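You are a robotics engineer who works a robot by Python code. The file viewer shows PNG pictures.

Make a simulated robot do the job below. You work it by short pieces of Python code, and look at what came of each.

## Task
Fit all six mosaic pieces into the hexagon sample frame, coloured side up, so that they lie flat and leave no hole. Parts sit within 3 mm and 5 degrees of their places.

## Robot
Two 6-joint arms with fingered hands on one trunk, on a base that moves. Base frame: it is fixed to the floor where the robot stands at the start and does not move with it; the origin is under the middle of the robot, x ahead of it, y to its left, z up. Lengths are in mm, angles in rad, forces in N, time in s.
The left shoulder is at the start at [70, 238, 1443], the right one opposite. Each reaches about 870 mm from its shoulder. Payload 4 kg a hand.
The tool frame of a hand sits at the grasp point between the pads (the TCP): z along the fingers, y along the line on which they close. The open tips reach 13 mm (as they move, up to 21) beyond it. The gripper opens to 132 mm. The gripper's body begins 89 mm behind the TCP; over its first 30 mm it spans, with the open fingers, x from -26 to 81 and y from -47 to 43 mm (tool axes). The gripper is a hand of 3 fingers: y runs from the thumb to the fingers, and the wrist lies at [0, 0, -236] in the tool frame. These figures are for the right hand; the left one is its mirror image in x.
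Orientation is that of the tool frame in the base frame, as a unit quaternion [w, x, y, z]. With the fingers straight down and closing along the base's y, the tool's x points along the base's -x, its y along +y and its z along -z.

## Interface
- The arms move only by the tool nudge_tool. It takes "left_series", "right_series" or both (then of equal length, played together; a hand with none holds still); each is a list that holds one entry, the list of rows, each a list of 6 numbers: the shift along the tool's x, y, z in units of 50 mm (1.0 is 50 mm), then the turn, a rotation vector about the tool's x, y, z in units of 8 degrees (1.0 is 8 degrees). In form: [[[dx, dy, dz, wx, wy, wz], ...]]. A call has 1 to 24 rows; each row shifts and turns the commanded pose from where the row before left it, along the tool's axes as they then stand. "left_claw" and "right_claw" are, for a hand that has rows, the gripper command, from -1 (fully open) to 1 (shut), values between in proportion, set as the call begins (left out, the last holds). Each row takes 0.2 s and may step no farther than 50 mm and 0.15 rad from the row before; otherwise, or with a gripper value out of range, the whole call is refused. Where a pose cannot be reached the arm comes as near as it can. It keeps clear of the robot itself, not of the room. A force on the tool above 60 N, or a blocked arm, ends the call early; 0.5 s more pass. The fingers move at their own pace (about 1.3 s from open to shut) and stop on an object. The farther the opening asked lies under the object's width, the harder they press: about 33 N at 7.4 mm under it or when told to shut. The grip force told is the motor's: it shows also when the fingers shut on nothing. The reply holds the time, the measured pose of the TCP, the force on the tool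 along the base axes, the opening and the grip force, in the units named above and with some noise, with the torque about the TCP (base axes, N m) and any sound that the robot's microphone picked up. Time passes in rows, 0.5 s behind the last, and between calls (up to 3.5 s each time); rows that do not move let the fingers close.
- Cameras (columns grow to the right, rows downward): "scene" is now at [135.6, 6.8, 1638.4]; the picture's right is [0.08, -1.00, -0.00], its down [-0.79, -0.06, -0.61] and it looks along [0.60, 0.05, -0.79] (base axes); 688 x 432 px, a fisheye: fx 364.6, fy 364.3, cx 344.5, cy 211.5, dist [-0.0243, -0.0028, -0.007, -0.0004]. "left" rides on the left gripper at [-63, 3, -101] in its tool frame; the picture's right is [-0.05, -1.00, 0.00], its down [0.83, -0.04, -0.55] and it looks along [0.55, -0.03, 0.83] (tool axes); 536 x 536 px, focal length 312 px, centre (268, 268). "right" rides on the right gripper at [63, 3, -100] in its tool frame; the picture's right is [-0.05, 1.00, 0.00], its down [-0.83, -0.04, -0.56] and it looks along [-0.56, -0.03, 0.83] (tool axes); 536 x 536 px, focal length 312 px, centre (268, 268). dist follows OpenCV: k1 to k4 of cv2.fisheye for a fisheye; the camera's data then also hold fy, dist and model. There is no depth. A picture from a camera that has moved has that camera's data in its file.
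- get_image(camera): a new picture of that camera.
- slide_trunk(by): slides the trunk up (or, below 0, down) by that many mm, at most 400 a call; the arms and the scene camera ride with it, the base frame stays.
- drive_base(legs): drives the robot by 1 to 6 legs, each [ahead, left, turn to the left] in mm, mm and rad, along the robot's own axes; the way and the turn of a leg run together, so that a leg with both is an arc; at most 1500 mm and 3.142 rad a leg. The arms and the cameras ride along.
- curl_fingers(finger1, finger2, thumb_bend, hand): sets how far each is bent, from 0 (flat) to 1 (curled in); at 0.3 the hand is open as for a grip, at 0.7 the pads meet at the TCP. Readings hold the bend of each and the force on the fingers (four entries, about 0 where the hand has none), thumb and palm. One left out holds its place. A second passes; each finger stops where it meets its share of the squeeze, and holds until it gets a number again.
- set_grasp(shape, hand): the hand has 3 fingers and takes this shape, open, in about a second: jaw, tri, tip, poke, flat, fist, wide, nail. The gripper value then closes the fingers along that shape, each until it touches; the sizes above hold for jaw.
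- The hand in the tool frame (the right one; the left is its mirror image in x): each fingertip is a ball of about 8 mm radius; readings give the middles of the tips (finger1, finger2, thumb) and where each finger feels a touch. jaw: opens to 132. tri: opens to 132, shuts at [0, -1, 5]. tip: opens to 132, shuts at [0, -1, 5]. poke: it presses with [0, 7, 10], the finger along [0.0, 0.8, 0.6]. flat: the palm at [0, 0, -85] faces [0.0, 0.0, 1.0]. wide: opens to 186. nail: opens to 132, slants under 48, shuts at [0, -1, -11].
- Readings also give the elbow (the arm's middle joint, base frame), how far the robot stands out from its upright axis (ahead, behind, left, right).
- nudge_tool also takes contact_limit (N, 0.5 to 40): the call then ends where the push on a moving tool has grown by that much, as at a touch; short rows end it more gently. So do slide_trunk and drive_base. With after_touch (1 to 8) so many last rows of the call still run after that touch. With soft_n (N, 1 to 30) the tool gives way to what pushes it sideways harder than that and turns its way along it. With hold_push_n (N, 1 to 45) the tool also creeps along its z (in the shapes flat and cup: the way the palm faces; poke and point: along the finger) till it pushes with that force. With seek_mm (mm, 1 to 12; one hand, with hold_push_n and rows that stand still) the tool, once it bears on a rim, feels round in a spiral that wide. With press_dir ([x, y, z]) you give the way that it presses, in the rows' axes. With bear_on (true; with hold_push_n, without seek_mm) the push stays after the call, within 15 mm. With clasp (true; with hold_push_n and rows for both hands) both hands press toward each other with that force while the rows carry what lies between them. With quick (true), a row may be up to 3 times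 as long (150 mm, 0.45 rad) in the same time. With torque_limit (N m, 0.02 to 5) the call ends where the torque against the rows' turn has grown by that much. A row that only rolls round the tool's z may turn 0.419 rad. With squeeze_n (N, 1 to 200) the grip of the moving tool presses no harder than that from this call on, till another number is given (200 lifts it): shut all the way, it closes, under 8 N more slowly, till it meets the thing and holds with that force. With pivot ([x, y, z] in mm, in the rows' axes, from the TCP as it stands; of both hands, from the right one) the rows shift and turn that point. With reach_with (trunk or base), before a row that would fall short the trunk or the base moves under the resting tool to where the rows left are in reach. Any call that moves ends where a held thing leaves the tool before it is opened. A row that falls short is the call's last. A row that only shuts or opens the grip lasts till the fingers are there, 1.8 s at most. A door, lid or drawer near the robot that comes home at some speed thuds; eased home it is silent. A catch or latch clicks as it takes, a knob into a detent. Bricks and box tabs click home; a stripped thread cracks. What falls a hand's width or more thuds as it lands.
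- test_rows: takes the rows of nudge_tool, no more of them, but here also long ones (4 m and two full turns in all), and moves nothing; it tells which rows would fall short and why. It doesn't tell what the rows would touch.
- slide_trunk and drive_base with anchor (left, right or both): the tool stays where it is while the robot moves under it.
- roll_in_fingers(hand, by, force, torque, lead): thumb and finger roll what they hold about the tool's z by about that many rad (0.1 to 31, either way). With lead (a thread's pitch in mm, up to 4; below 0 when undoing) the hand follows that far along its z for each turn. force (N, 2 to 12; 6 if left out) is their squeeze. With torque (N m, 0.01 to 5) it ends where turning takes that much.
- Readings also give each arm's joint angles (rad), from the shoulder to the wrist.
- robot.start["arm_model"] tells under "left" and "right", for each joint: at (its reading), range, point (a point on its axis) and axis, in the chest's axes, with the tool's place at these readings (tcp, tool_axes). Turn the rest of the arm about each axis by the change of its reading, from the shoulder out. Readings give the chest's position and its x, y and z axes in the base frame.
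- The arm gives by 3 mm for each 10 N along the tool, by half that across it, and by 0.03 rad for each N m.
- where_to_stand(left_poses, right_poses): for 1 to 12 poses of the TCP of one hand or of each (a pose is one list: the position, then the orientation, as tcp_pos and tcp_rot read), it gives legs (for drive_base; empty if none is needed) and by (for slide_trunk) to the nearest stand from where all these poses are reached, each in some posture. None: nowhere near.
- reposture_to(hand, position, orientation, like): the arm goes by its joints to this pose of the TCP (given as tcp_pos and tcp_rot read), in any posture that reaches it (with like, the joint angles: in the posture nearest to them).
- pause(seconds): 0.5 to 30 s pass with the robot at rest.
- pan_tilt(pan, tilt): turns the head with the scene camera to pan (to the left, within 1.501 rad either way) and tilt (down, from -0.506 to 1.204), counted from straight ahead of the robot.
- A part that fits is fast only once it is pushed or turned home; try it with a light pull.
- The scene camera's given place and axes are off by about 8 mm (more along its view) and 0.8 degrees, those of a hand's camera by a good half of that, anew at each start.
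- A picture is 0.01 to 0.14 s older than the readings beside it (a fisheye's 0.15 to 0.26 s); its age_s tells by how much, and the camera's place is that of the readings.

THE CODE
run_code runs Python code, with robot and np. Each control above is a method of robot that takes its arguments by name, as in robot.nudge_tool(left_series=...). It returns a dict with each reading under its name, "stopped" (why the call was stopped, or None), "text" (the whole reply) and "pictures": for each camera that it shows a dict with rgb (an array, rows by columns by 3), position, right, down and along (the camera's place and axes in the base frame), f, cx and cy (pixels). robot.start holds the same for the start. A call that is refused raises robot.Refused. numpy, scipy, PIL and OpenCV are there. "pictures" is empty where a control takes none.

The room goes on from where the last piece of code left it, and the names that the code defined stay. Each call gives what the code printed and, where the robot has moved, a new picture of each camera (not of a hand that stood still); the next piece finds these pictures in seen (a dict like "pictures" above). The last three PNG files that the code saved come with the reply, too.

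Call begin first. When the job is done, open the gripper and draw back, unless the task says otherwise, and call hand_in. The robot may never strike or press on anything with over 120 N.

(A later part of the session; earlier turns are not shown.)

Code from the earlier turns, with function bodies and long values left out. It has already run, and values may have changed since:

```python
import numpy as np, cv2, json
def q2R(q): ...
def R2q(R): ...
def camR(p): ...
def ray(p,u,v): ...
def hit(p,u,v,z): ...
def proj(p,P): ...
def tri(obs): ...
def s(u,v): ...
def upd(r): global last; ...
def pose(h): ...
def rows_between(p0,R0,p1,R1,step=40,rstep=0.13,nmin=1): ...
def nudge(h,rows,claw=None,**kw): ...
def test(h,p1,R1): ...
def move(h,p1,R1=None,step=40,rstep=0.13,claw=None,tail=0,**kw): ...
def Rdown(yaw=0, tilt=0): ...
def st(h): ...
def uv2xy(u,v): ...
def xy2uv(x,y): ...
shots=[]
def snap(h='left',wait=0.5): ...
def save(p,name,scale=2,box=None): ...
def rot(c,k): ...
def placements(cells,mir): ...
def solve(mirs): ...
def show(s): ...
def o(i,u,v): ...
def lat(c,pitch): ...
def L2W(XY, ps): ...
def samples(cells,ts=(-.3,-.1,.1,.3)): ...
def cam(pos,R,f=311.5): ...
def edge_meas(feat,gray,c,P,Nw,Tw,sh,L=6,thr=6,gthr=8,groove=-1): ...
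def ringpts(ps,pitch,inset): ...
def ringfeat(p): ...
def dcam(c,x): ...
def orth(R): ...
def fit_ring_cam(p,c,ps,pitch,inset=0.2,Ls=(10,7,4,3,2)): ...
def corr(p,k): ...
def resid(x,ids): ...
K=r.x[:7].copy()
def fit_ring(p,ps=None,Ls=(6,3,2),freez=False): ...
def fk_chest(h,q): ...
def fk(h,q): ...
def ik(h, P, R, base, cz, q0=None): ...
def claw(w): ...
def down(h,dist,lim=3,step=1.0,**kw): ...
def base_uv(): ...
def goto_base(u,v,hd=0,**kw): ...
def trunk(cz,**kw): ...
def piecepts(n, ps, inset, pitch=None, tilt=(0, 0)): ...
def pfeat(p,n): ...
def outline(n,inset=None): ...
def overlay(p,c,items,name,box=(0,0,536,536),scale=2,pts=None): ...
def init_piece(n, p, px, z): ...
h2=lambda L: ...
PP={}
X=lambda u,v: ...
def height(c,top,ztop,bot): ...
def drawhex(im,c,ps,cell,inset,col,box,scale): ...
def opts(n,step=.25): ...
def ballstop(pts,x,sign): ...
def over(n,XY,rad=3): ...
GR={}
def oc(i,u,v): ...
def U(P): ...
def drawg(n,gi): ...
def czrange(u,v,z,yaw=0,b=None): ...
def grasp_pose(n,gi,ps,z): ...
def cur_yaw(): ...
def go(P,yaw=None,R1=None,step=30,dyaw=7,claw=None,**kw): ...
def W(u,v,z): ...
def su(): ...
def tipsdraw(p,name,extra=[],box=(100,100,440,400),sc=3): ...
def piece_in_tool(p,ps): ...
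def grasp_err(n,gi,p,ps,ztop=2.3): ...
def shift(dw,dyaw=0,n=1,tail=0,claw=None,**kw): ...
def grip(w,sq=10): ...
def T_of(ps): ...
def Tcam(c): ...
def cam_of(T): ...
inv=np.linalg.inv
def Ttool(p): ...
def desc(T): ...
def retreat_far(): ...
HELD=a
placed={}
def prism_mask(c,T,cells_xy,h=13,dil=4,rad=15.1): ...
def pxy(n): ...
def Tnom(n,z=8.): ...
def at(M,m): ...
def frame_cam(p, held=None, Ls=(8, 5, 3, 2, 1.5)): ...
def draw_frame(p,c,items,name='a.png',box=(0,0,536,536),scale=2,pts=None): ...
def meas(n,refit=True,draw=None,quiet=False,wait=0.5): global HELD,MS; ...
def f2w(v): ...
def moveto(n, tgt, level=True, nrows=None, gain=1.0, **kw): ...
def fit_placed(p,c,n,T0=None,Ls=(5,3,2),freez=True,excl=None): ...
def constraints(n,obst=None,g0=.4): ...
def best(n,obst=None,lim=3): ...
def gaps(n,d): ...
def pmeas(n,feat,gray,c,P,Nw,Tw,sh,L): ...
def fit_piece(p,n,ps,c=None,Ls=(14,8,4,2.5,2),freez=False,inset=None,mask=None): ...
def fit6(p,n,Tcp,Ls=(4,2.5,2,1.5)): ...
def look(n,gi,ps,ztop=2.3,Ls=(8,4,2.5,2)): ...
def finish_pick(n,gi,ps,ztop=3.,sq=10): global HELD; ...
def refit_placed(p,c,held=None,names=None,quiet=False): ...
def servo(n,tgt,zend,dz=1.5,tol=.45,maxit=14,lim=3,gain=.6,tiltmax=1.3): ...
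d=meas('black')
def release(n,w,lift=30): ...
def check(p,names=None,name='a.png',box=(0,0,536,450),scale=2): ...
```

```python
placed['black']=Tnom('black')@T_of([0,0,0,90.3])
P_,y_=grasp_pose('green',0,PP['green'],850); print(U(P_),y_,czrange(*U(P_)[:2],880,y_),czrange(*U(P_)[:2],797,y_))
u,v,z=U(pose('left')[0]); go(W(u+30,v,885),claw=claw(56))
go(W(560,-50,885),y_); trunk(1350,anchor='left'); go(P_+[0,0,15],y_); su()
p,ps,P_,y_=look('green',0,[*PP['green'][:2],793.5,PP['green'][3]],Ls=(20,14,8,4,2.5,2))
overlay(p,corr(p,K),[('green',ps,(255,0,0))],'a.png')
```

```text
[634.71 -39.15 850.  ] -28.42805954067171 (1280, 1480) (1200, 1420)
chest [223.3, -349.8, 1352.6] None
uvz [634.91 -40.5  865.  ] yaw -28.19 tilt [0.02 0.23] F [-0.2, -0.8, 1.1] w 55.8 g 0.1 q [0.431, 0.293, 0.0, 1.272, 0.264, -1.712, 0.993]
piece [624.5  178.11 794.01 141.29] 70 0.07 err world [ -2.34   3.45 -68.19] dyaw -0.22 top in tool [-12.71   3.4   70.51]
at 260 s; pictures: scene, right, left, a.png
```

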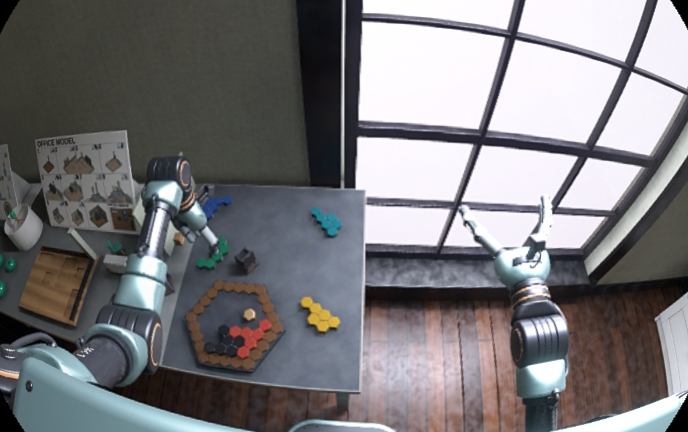

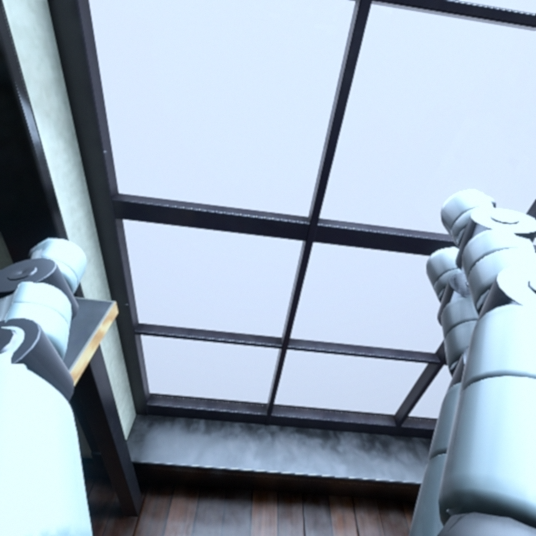

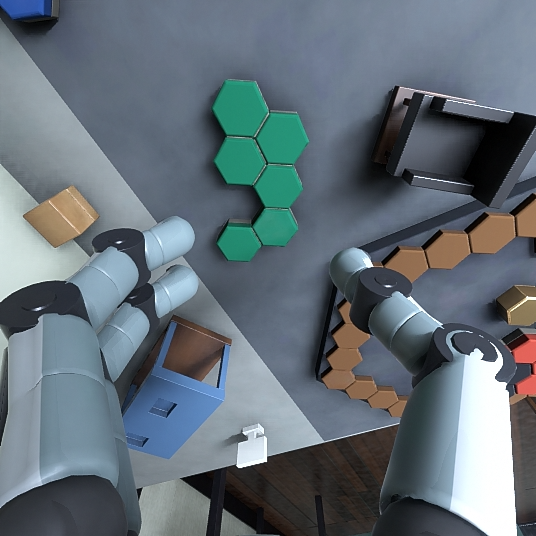

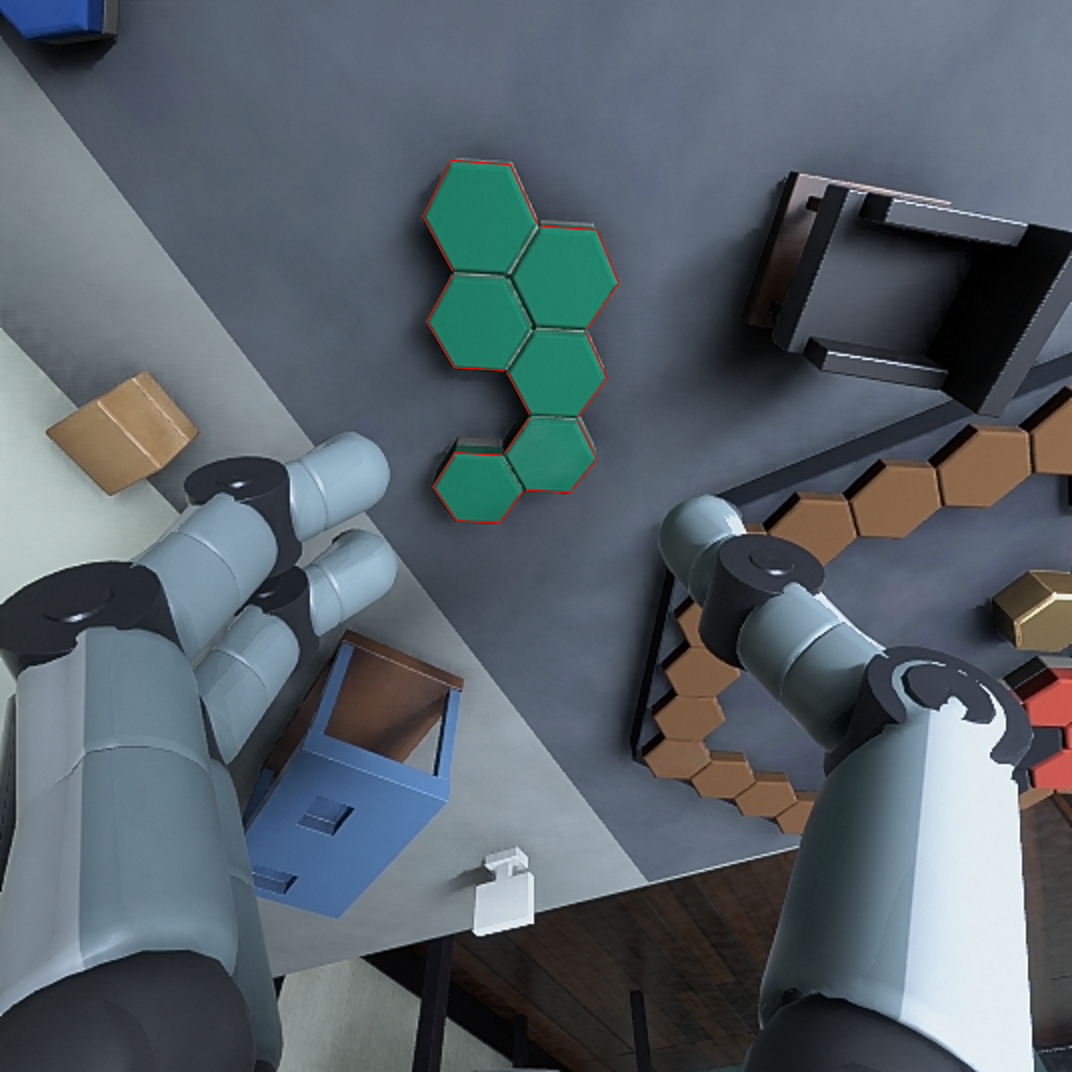

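```python
r=go(P_+[0,0,18],y_,step=10,contact_limit=4); p,ps,P_,y_=look('green',0,ps)
if not r['stopped']:
    shift((P_-p['tcp'])*[.7,.7,1]+[0,0,5],n=3,contact_limit=4); p,ps,P_,y_=look('green',0,ps)
tipsdraw(p,'a.png',[('green',ps,(255,0,0))])
```

```text
piece [624.19 177.   794.07 141.38] 70 0.1 err world [  0.95  -2.08 -16.83] dyaw 0.33 top in tool [-16.71  -0.93  19.18]
piece [624.96 177.43 793.58 141.26] 70 0.1 err world [-0.18 -0.92 -7.12] dyaw 0.21 top in tool [-15.44  -0.03   9.46]
at 265 s; pictures: scene, left, a.png
```

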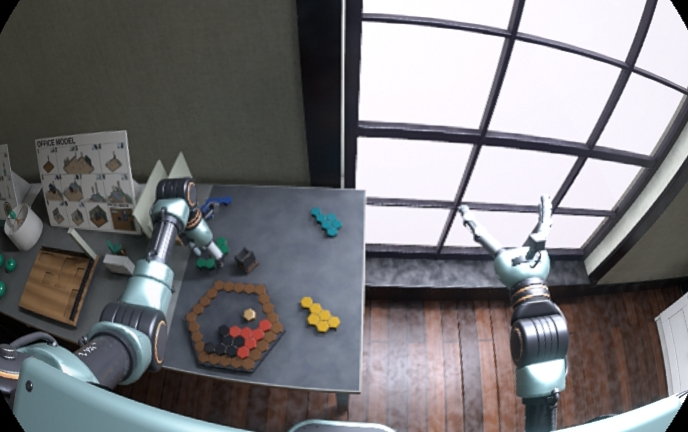

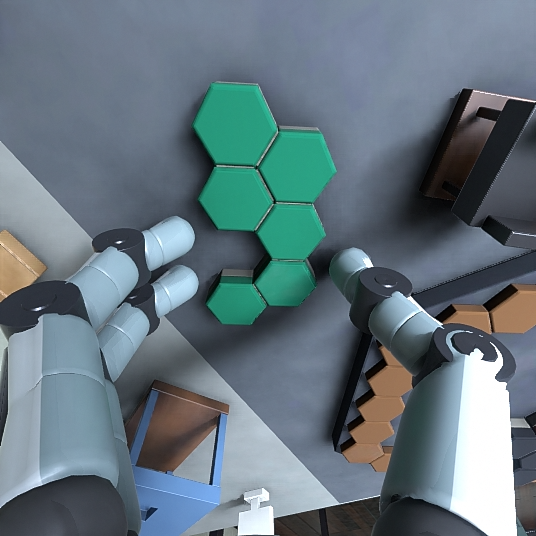

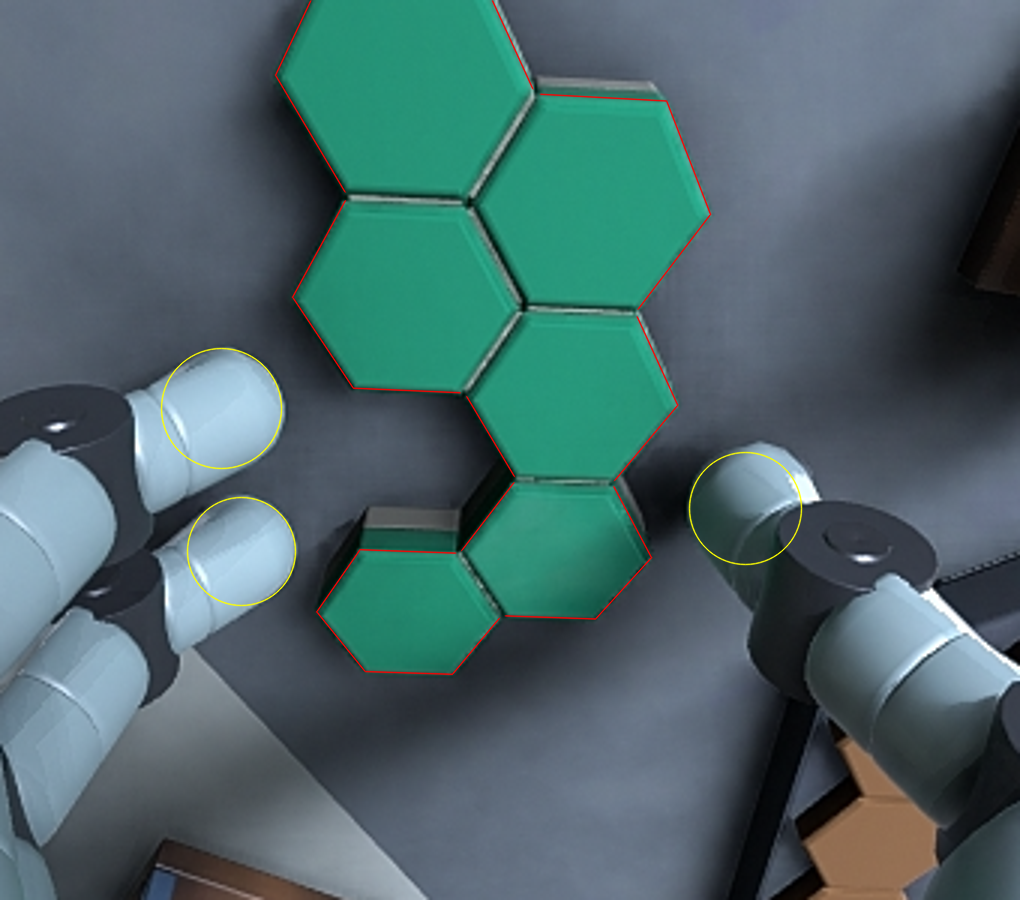

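```python
finish_pick('green',0,ps,sq=12)
```

```text
piece [624.97 177.46 793.66 141.27] 70 0.12 err world [-0.17 -0.99 -6.34] dyaw 0.22 top in tool [-15.46  -0.1    9.38]
piece [623.63 178.33 793.99 141.31] 70 0.1 err world [-1.62  0.36 -2.11] dyaw 0.37 top in tool [-13.83   1.04   5.14]
piece [623.23 177.67 794.41 141.28] 70 0.11 err world [-0.61 -0.29  1.01] dyaw 0.23 top in tool [-14.93   0.5    2.02]
piece [624.19 177.19 793.02 141.37] 70 0.13 err world [ 1.45  0.01 -1.28] dyaw 0.32 top in tool [-16.91   1.15   4.31]
piece [624.44 177.45 793.89 141.32] 70 0.1 err world [0.4  0.09 1.19] dyaw 0.26 top in tool [-15.87   1.04   1.84]
piece [623.91 177.42 793.85 141.27] 70 0.13 err world [-0.64  0.67  1.75] dyaw 0.22 top in tool [-14.76   1.44   1.28]
w 34.7 g 10.3 [4.5, 4.2, 0.0, 0.0, 8.5, 0.1] [[-12.3, 25.7, 4.2], [11.7, 25.4, 4.6], [0.8, -25.4, 4.0]] None
piece [623.83 176.93 793.89 141.66] 66 0.17 err world [-0.62 -0.12  2.09] dyaw 0.72 top in tool [-14.89   0.79   0.94]
lifted, change [ 0.02  0.03 -0.46  0.06  0.66 -0.43] 66 0.1
uvz [634.97 -37.65 820.1 ] yaw -28.65 tilt [ 0.1  -0.24] F [-1.5, 0.1, -0.7] w 33.2 g 12.0 q [0.438, 0.278, 0.0, 1.124, 0.255, -1.576, 0.953]
at 277 s; pictures: scene, left, a.png
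```

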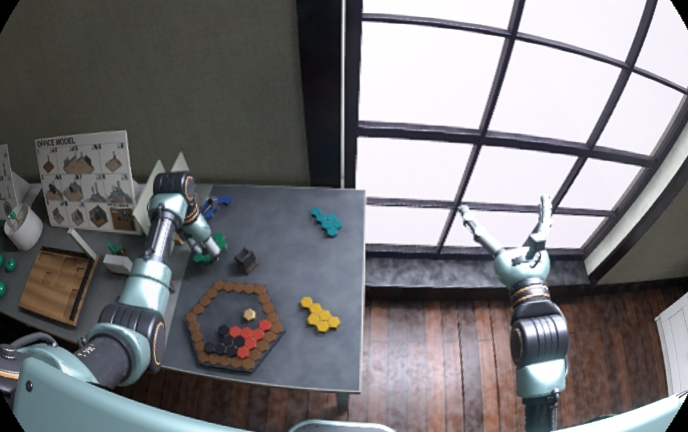

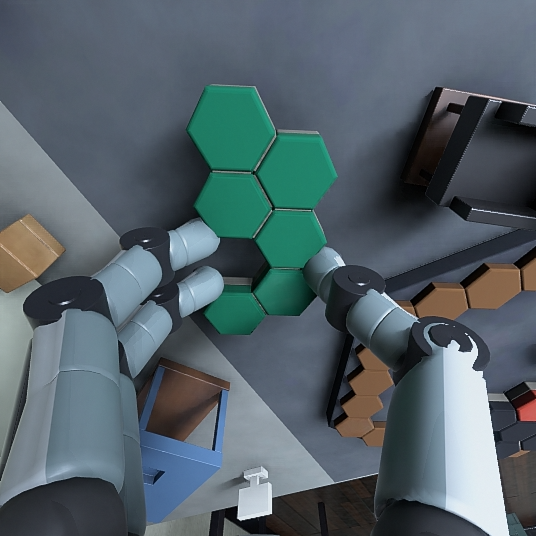

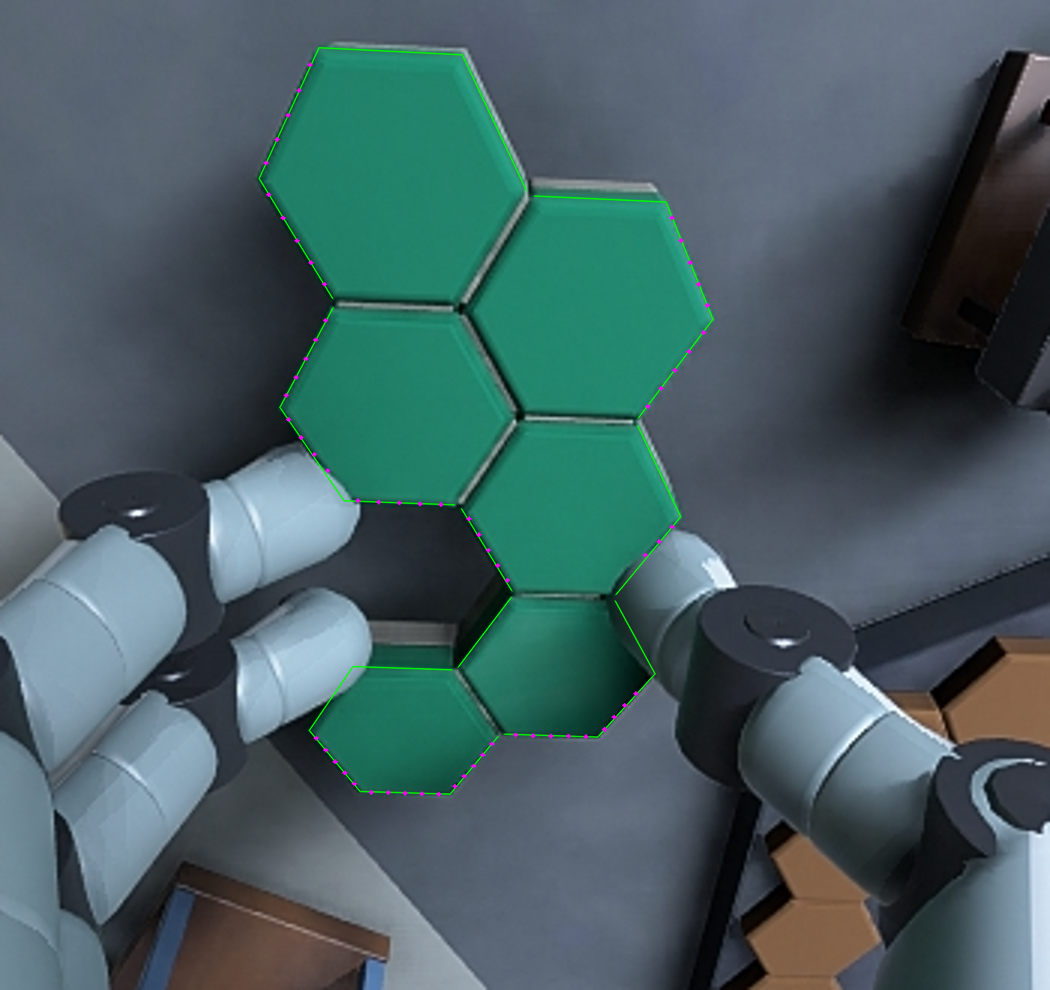

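```python
shift([0,0,-19],n=4); r=down('left',9,2,step=.7); print(r['stopped']); su()
nudge('left',[[0]*6]*2,claw=claw(48))
p,ps,P_,y_=look('green',0,ps,3)
for k in range(6):
    zt=piece_in_tool(p,ps)[2]
    if 2.3<zt<3.7: break
    shift([0,0,np.clip((3-zt)*.5,-.8,.8)]); p,ps,P_,y_=look('green',0,ps,3)
```

```text
stopped in row 12 (left hand): the force on the tool changed by as much as was asked; the commanded pose now lies on the row's line, as far along as the tool got
uvz [634.48 -35.77 796.7 ] yaw -28.65 tilt [ 0.1  -0.24] F [0.0, -0.2, 0.1] w 33.2 g 11.9 q [0.449, 0.265, 0.0, 1.031, 0.243, -1.494, 0.935]
piece [623.74 178.44 793.35 141.9 ] 70 0.12 err world [-2.31  1.02 -0.15] dyaw 0.85 top in tool [-13.03   1.7    3.17]
at 283 s; pictures: scene, left
```

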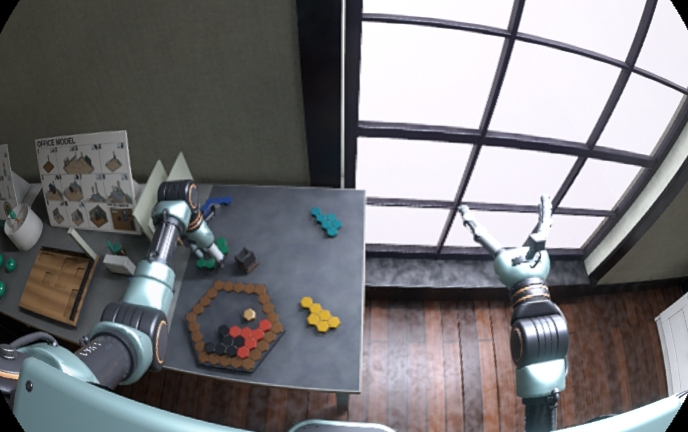

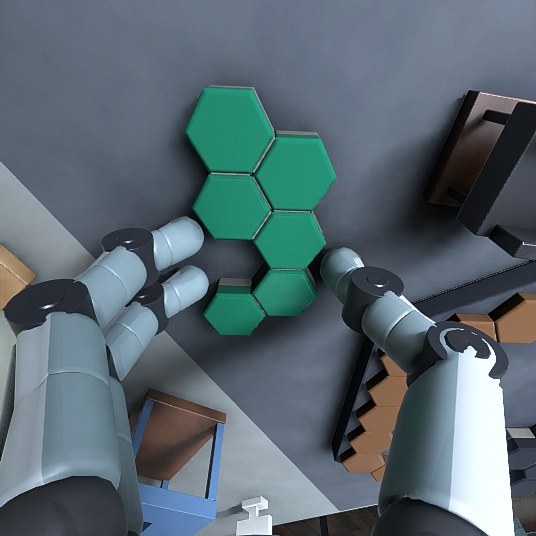

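```python
def close_lift(n,gi,ps,sq=12):
    global HELD
    grip(GR[n][gi]['w'],sq); nudge('left',[[0]*6]*4)
    p,ps,P_,y_=look(n,gi,ps,3); T0=inv(Tcam(corr(p,K)))@T_of(ps)
    shift([0,0,25],n=5); p=snap(); HELD,me,e=fit6(p,n,T0); print('lifted, change',desc(inv(T0)@HELD),me[2].sum(),e); su()
    draw_frame(p,cam_of(np.eye(4)),[(n,HELD,0,(255,255,255))],'a.png',box=(100,70,450,400),scale=3,pts=me[0][me[2]])
close_lift('green',0,ps)
```

```text
w 33.4 g 8.4 [4.1, 3.8, 0.0, 0.1, 7.8, 0.1] [[-11.5, 25.3, 4.7], [12.5, 24.9, 5.4], [-0.4, -24.7, 4.1]] None
piece [623.79 178.01 793.48 141.93] 68 0.16 err world [-2.18  0.58  0.18] dyaw 0.88 top in tool [-13.24   1.3    2.85]
lifted, change [-0.17 -0.09 -0.25  0.06  0.47 -1.21] 66 0.11
uvz [633.81 -37.34 821.9 ] yaw -28.65 tilt [-0.02 -0.23] F [-0.4, 0.0, -1.0] w 33.7 g 11.4 q [0.433, 0.281, 0.0, 1.133, 0.258, -1.581, 0.955]
at 288 s; pictures: scene, left, a.png
```

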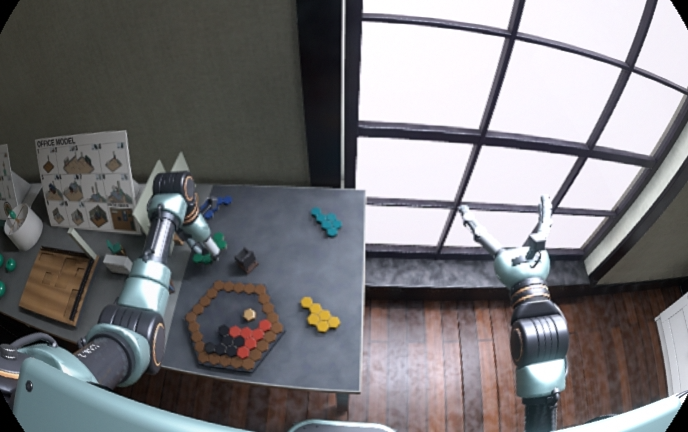

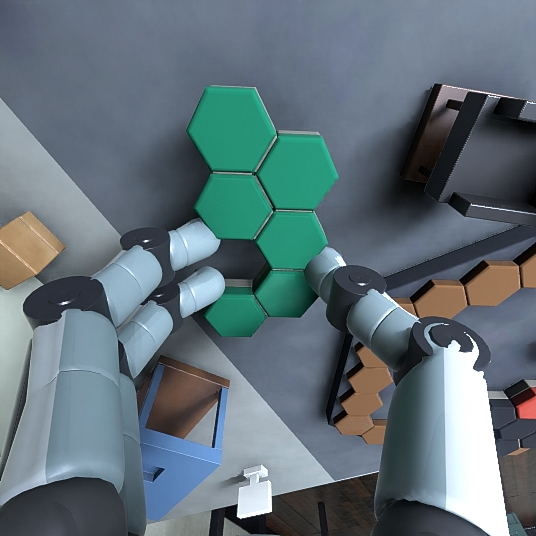

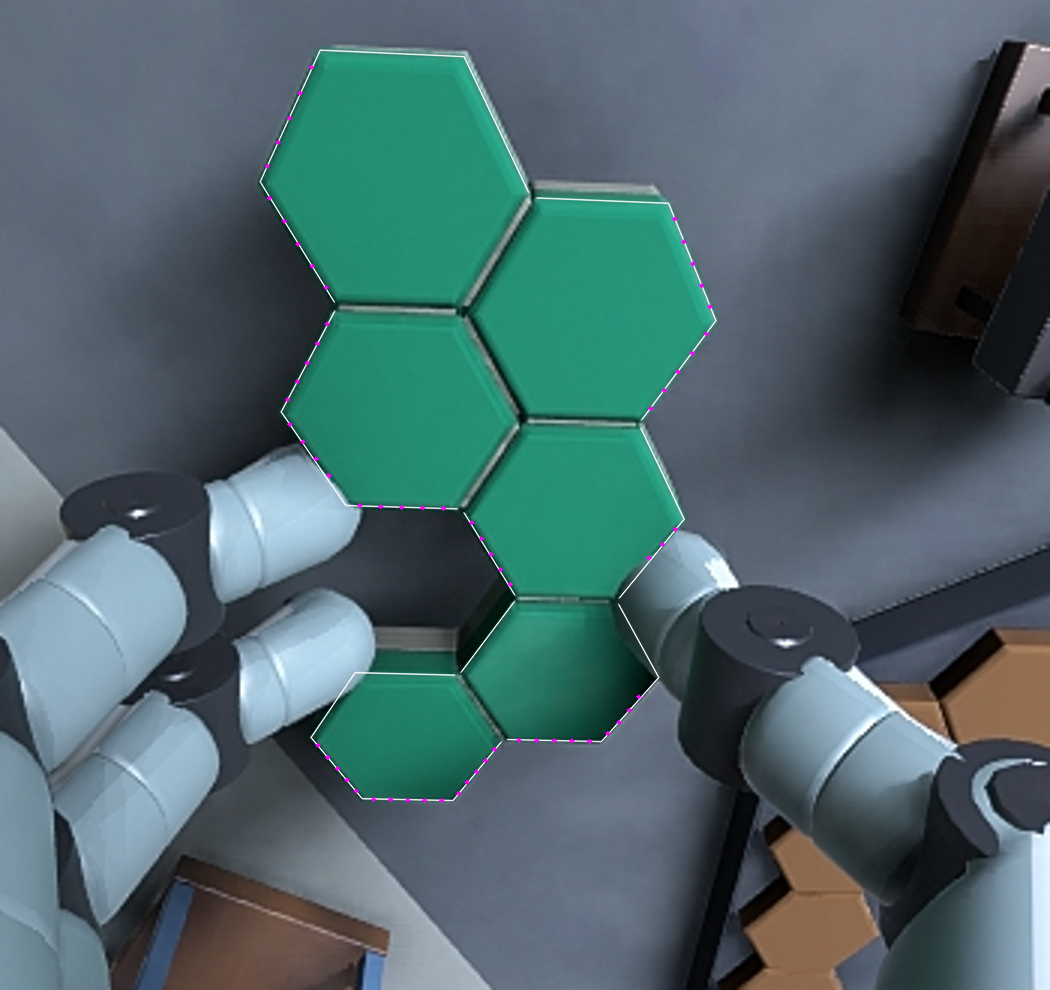

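```python
u,v,z=U(pose('left')[0]); go(W(u,v,885)); trunk(1410,anchor='left'); go(W(500,-80,885)); go(W(465,-95,865),-149); su()
d=meas('green'); print(best('green'),best('green',['black'],2))
moveto('green',(-1.7,1,30,0)); d=meas('green')
moveto('green',(-1.7,1,20,0),gain=.9); d=meas('green',draw='a.png'); refit_placed(MS['p'],MS['c'],'green')
```

```text
chest [225.5, -350.2, 1408.2] None
uvz [463.23 -94.27 865.1 ] yaw -149.03 tilt [-0.41  0.06] F [0.4, 0.5, 0.2] w 33.2 g 11.5 q [-0.145, 0.278, 0.0, 1.827, 0.272, -1.677, -0.955]
green XYZ,yaw,tilt [22.28  1.4  54.57  0.58  1.15 -1.6 ] ring 118 0.11 pc 67 0.1 F [0.7, -1.0, -0.8] tcp [467.9  67.6 865.1]
[ 0.14 -0.   -0.    0.47] [-0.18 -0.26  0.3   0.8 ]
green XYZ,yaw,tilt [-1.86  1.78 29.51 -0.19 -0.43 -0.36] ring 61 0.15 pc 67 0.13 F [-0.2, -1.3, -0.5] tcp [460.2  90.4 839.5]
green XYZ,yaw,tilt [-1.26  0.34 21.89 -0.41 -0.45  0.93] ring 54 0.15 pc 67 0.11 F [0.1, -0.2, -1.7] tcp [459.   89.1 831.8]
  placed red [ 0.03  0.22 -0.17  0.29] 25 0.14
  placed black [-0.54 -0.24  0.    0.8 ] 71 0.35
at 300 s; pictures: scene, right, left, a.png
```

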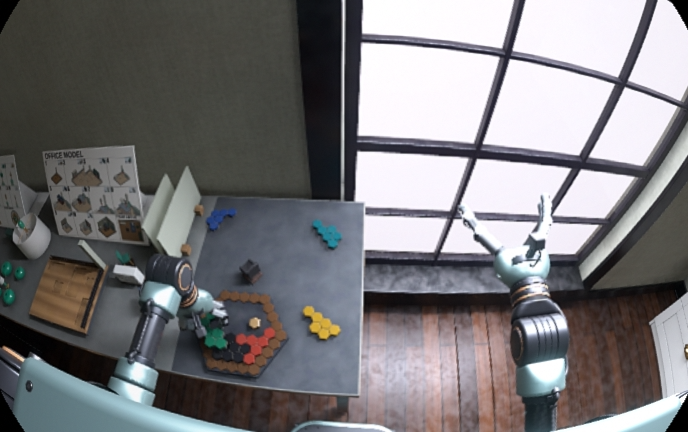

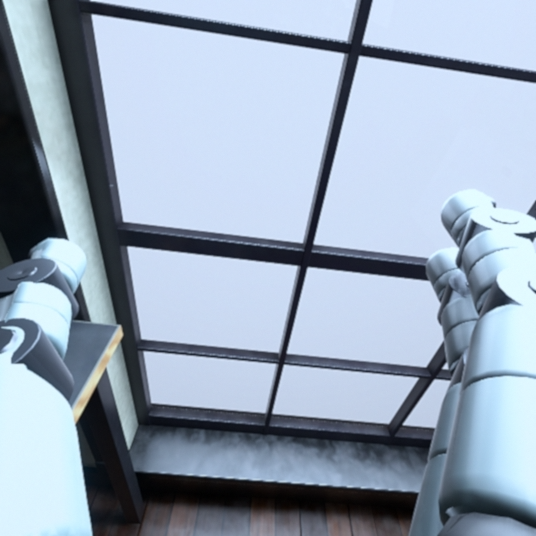

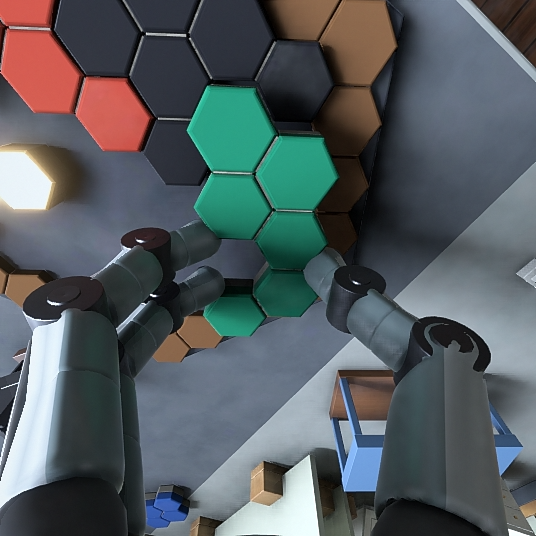

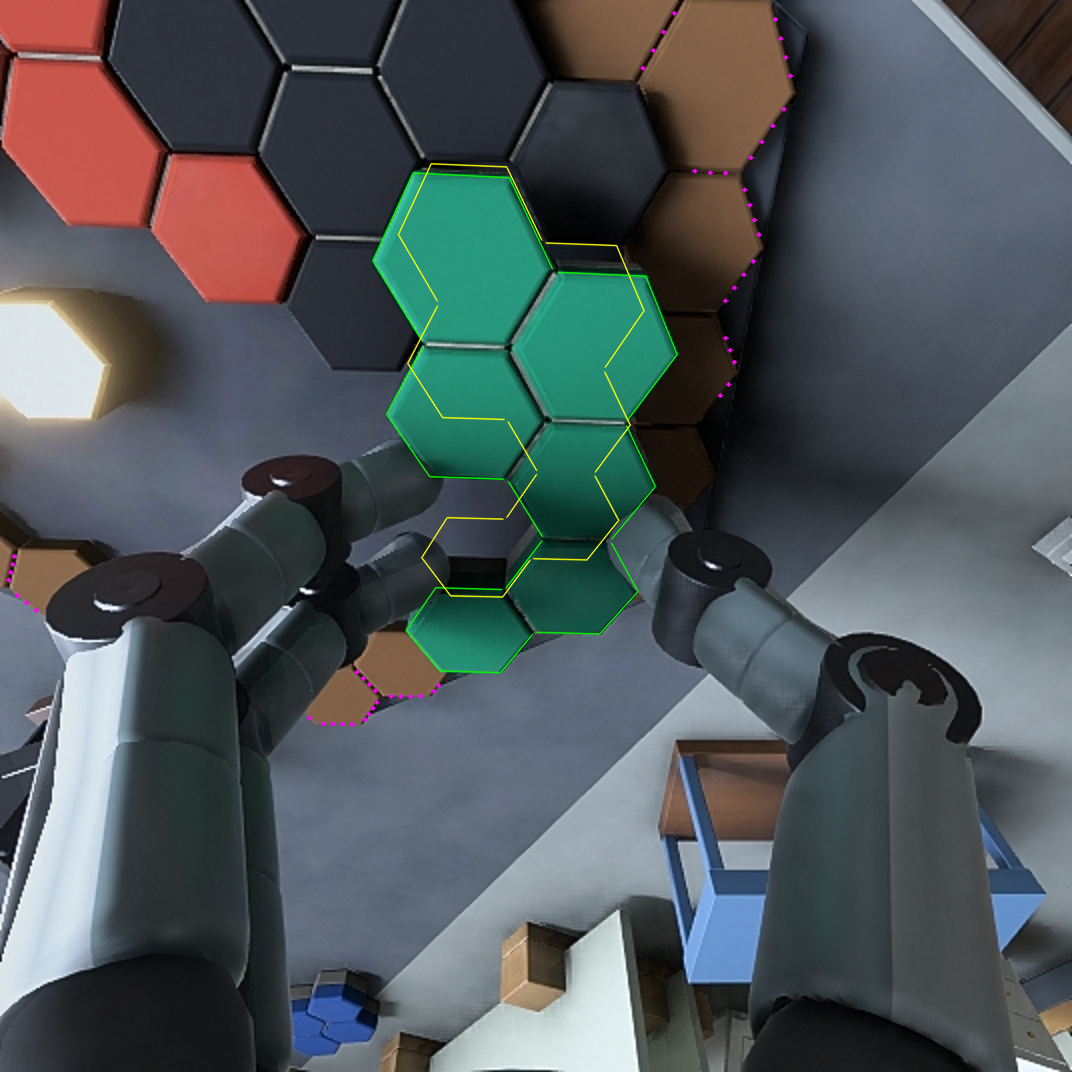

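```python
placed['red']=Tnom('red')@T_of([.22,.27,0,90.15])
s1=servo('green',(-1.7,.85,0.1),14.8,dz=2); print(s1)
if s1=='ok': s1=servo('green',(-1.6,.8,0.1),10,dz=1.5,tiltmax=2); print(s1)
d=meas('green',draw='a.png')
```

```text
[-0.72  1.77 20.59  0.08 -0.42  0.96] {'rim': -1.52, 'black': -0.57} F [-0.1, 0.2, -2.0] [6.7, 5.4] 11.9 
    [-1.91  0.41 17.92  0.04 -0.59  0.96] {'rim': -1.54, 'black': 0.31} F [-0.7, -0.2, -1.4] [6.7, 5.5] 11.8 
    [-1.41  0.95 15.82 -0.   -0.55  1.03] {'rim': -1.13, 'black': 0.52} F [0.0, 0.4, -1.1] [6.7, 5.3] 11.8 
    [-1.61  0.76 14.76 -0.03 -0.57  0.91] {'rim': -1.23, 'black': 0.71} F [-0.3, 0.6, -1.2] [6.7, 5.5] 11.8 
ok
    [-1.75  0.81 13.64  0.05 -0.51  1.06] {'rim': -1.39, 'black': 0.74} F [-0.4, -0.1, -0.4] [6.7, 5.5] 11.7 
    [-1.97  0.74 12.39  0.03 -0.57  0.98] {'rim': -1.59, 'black': 0.56} F [0.2, -0.5, -1.0] [6.8, 5.4] 11.8 
    [-2.23  0.71 10.46  0.05 -0.41  1.05] {'rim': -1.87, 'black': 0.43} F [0.8, 0.4, -0.6] [6.7, 5.6] 11.7 
    [-1.39 -0.28 10.03  0.22 -0.42  1.1 ] {'rim': -1.18, 'black': 0.11} F [0.3, 0.0, -0.9] [6.9, 5.4] 11.6 
    [-1.75  0.71  9.78  0.06 -0.27  1.04] {'rim': -1.41, 'black': 0.66} F [-0.1, 0.0, -0.9] [6.5, 5.5] 11.7 
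ok
green XYZ,yaw,tilt [-1.7   0.64  9.8   0.06 -0.37  1.07] ring 71 0.12 pc 67 0.11 F [1.2, 0.4, -0.9] tcp [458.3  90.3 819.7]
at 311 s; pictures: scene, left, a.png
```

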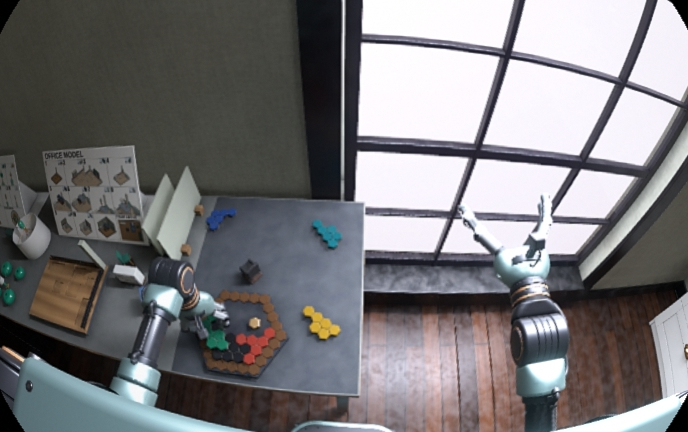

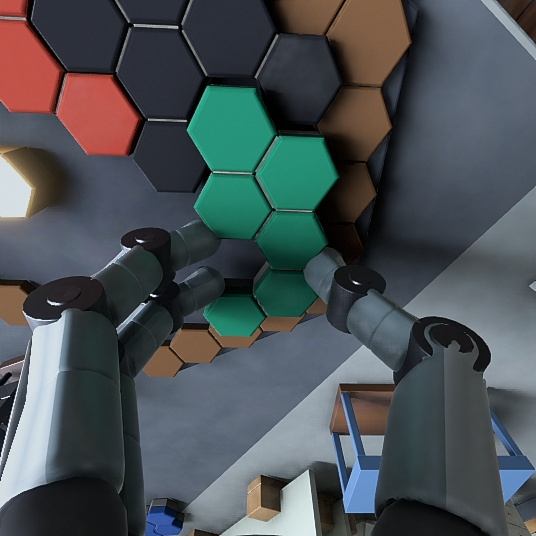

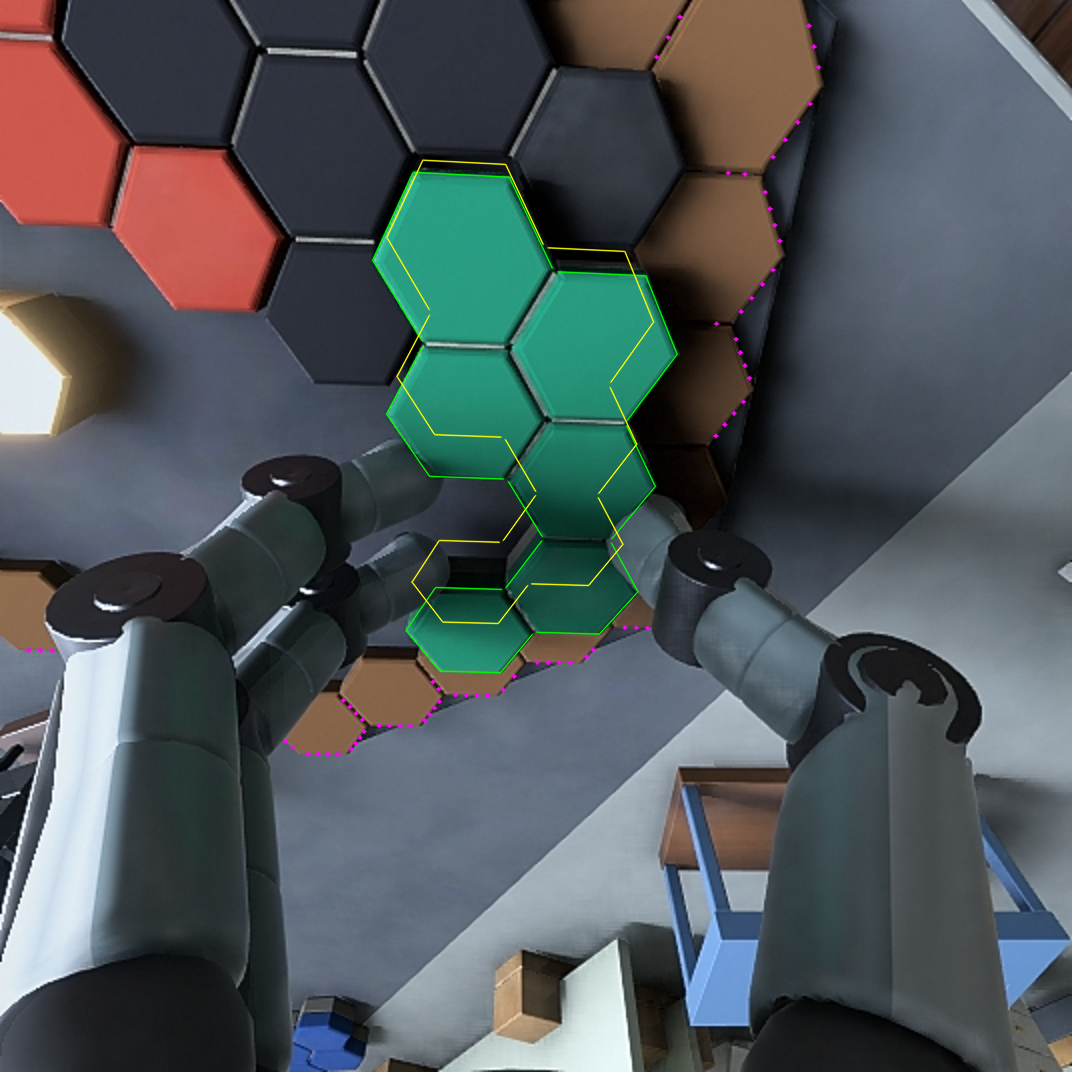

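```python
s1=servo('green',(0.45,0.1,0.0),6.6,dz=1.0,tiltmax=2.8,lim=4,maxit=8); print(s1)
if s1=='ok': s1=servo('green',(0.45,0.15,0.),2.8,dz=1.2,tiltmax=2.8,maxit=6,tol=.6); print(s1)
```

```text
[-0.22  0.44  8.96  0.02 -0.27  0.99] {'rim': -0.1, 'black': 0.35} F [0.3, -0.2, -0.2] [6.4, 5.6] 11.6 
    [ 0.65  0.43  7.62 -0.02 -0.19  0.92] {'rim': 0.35, 'black': -0.05} F [-0.1, 0.1, -0.8] [6.5, 5.6] 11.8 
    [ 0.24  0.3   6.75  0.05 -0.17  1.09] {'rim': 0.24, 'black': 0.23} F [0.3, -0.6, -1.4] [6.5, 5.5] 11.6 
ok
    [-0.01  0.21  5.53  0.05 -0.17  1.09] {'rim': 0.2, 'black': 0.44} F [0.5, 0.3, -1.1] [6.4, 5.5] 11.7 
    [ 0.84  0.02  4.42  0.02 -0.1   1.02] {'rim': 0.79, 'black': -0.23} F [-0.3, -0.3, 0.7] [6.6, 5.6] 12.3 
    [ 0.74 -0.04  4.27  0.03  0.06  1.17] {'rim': 0.72, 'black': -0.14} F [0.5, -0.5, 2.0] [6.8, 5.6] 15.0 
    [ 0.64 -0.3   4.32  0.09  0.25  1.38] {'rim': 0.4, 'black': -0.03} F [-0.1, 0.0, 0.1] [6.7, 5.9] 13.4 STOP
force
at 320 s; pictures: scene, left
```

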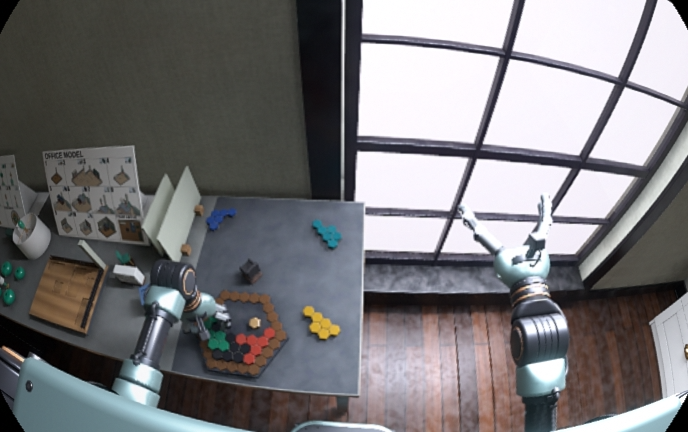

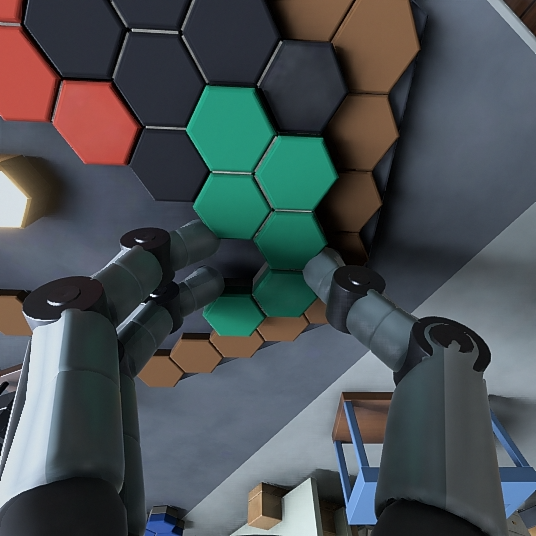

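```python
release('green',46); check(shots[-1]);
```

```text
None []
ring 106 0.15
green [ 0.64  0.16 -0.1 ] 70 0.13 | 6dof [ 0.56  0.39 -0.56 -0.05  0.34  0.03] 0.06
ring 107 0.15
red [-0.05  0.14  0.24] 23 0.08 | 6dof [-0.08  0.07  0.65  0.52  0.99  1.67] 0.02
black [-0.24 -0.47  0.38] 74 0.28 | 6dof [-0.15 -0.35 -0.01  0.18  0.94  0.74] 0.15
green [ 0.63  0.15 -0.1 ] 70 0.13 | 6dof [ 0.55  0.38 -0.57 -0.05  0.34  0.02] 0.06
at 324 s; pictures: scene, left, a.png
```

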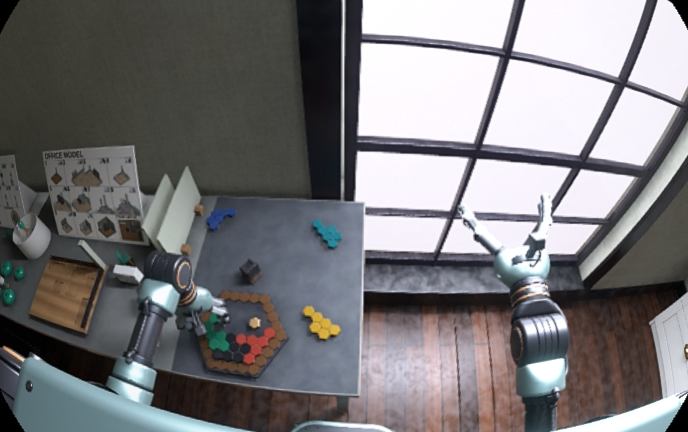

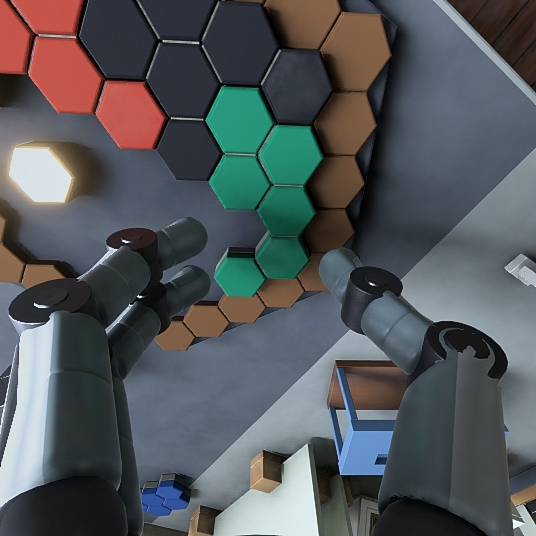

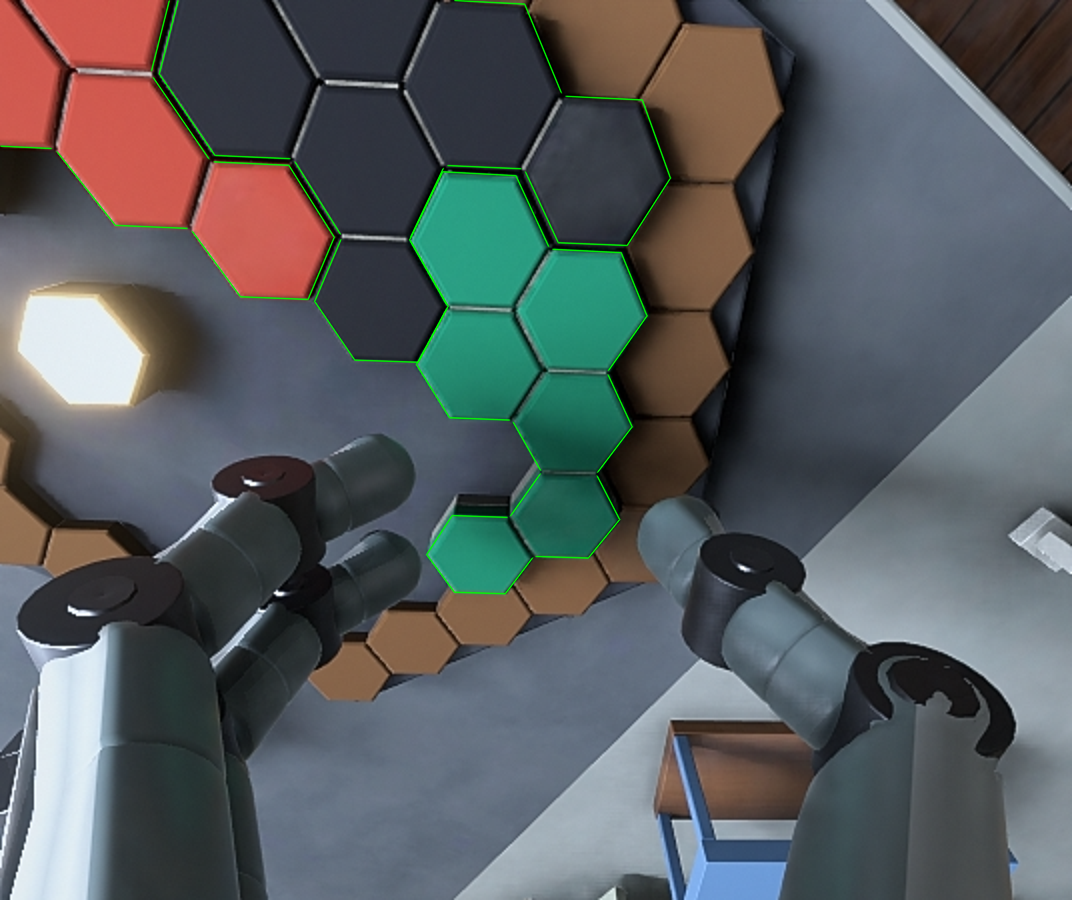

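```python
placed['black']=Tnom('black')@T_of([0,-.1,0,90.3])
P_,y_=grasp_pose('teal',3,PP['teal'],850); print(U(P_),y_)
u,v,z=U(pose('left')[0]); go(W(u+20,v-30,885),claw=claw(56)); go(W(510,-175,890),y_)
goto_base(103,-545)
print(czrange(*U(P_),y_),czrange(*U(P_)[:2],797,y_),czrange(730,-315,870,y_))
go(W(730,-315,870)); trunk(1230,anchor='left'); su()
go(P_,y_); trunk(1190,anchor='left'); su()
p,ps,P_,y_=look('teal',3,[*PP['teal'][:2],793.5,PP['teal'][3]],Ls=(20,14,8,4,2.5,2))
overlay(p,corr(p,K),[('teal',ps,(255,0,0))],'a.png')
```

```text
[ 778.77 -318.71  850.  ] -141.1332094184342
base [ 105.42 -541.53   -0.39] None
(1120, 1280) (1100, 1240) (1220, 1420)
chest [283.8, -477.2, 1231.8] None
uvz [ 731.78 -311.94  871.3 ] yaw -141.29 tilt [0.1  0.06] F [0.7, 0.2, 0.4] w 55.4 g 0.0 q [0.784, -0.003, 0.0, 1.15, 0.0, -1.93, -0.888]
chest [284.1, -475.9, 1190.7] None
uvz [ 778.38 -320.02  851.5 ] yaw -141.29 tilt [ 0.16 -0.04] F [0.0, 0.8, -0.4] w 55.4 g 0.1 q [1.004, -0.016, 0.0, 0.801, -0.005, -1.801, -0.88]
piece [835.18 -39.33 792.89 -91.21] 60 0.05 err world [  0.19   1.66 -55.61] dyaw 0.38 top in tool [-3.01 -4.27 57.91]
at 336 s; pictures: scene, right, left, a.png
```

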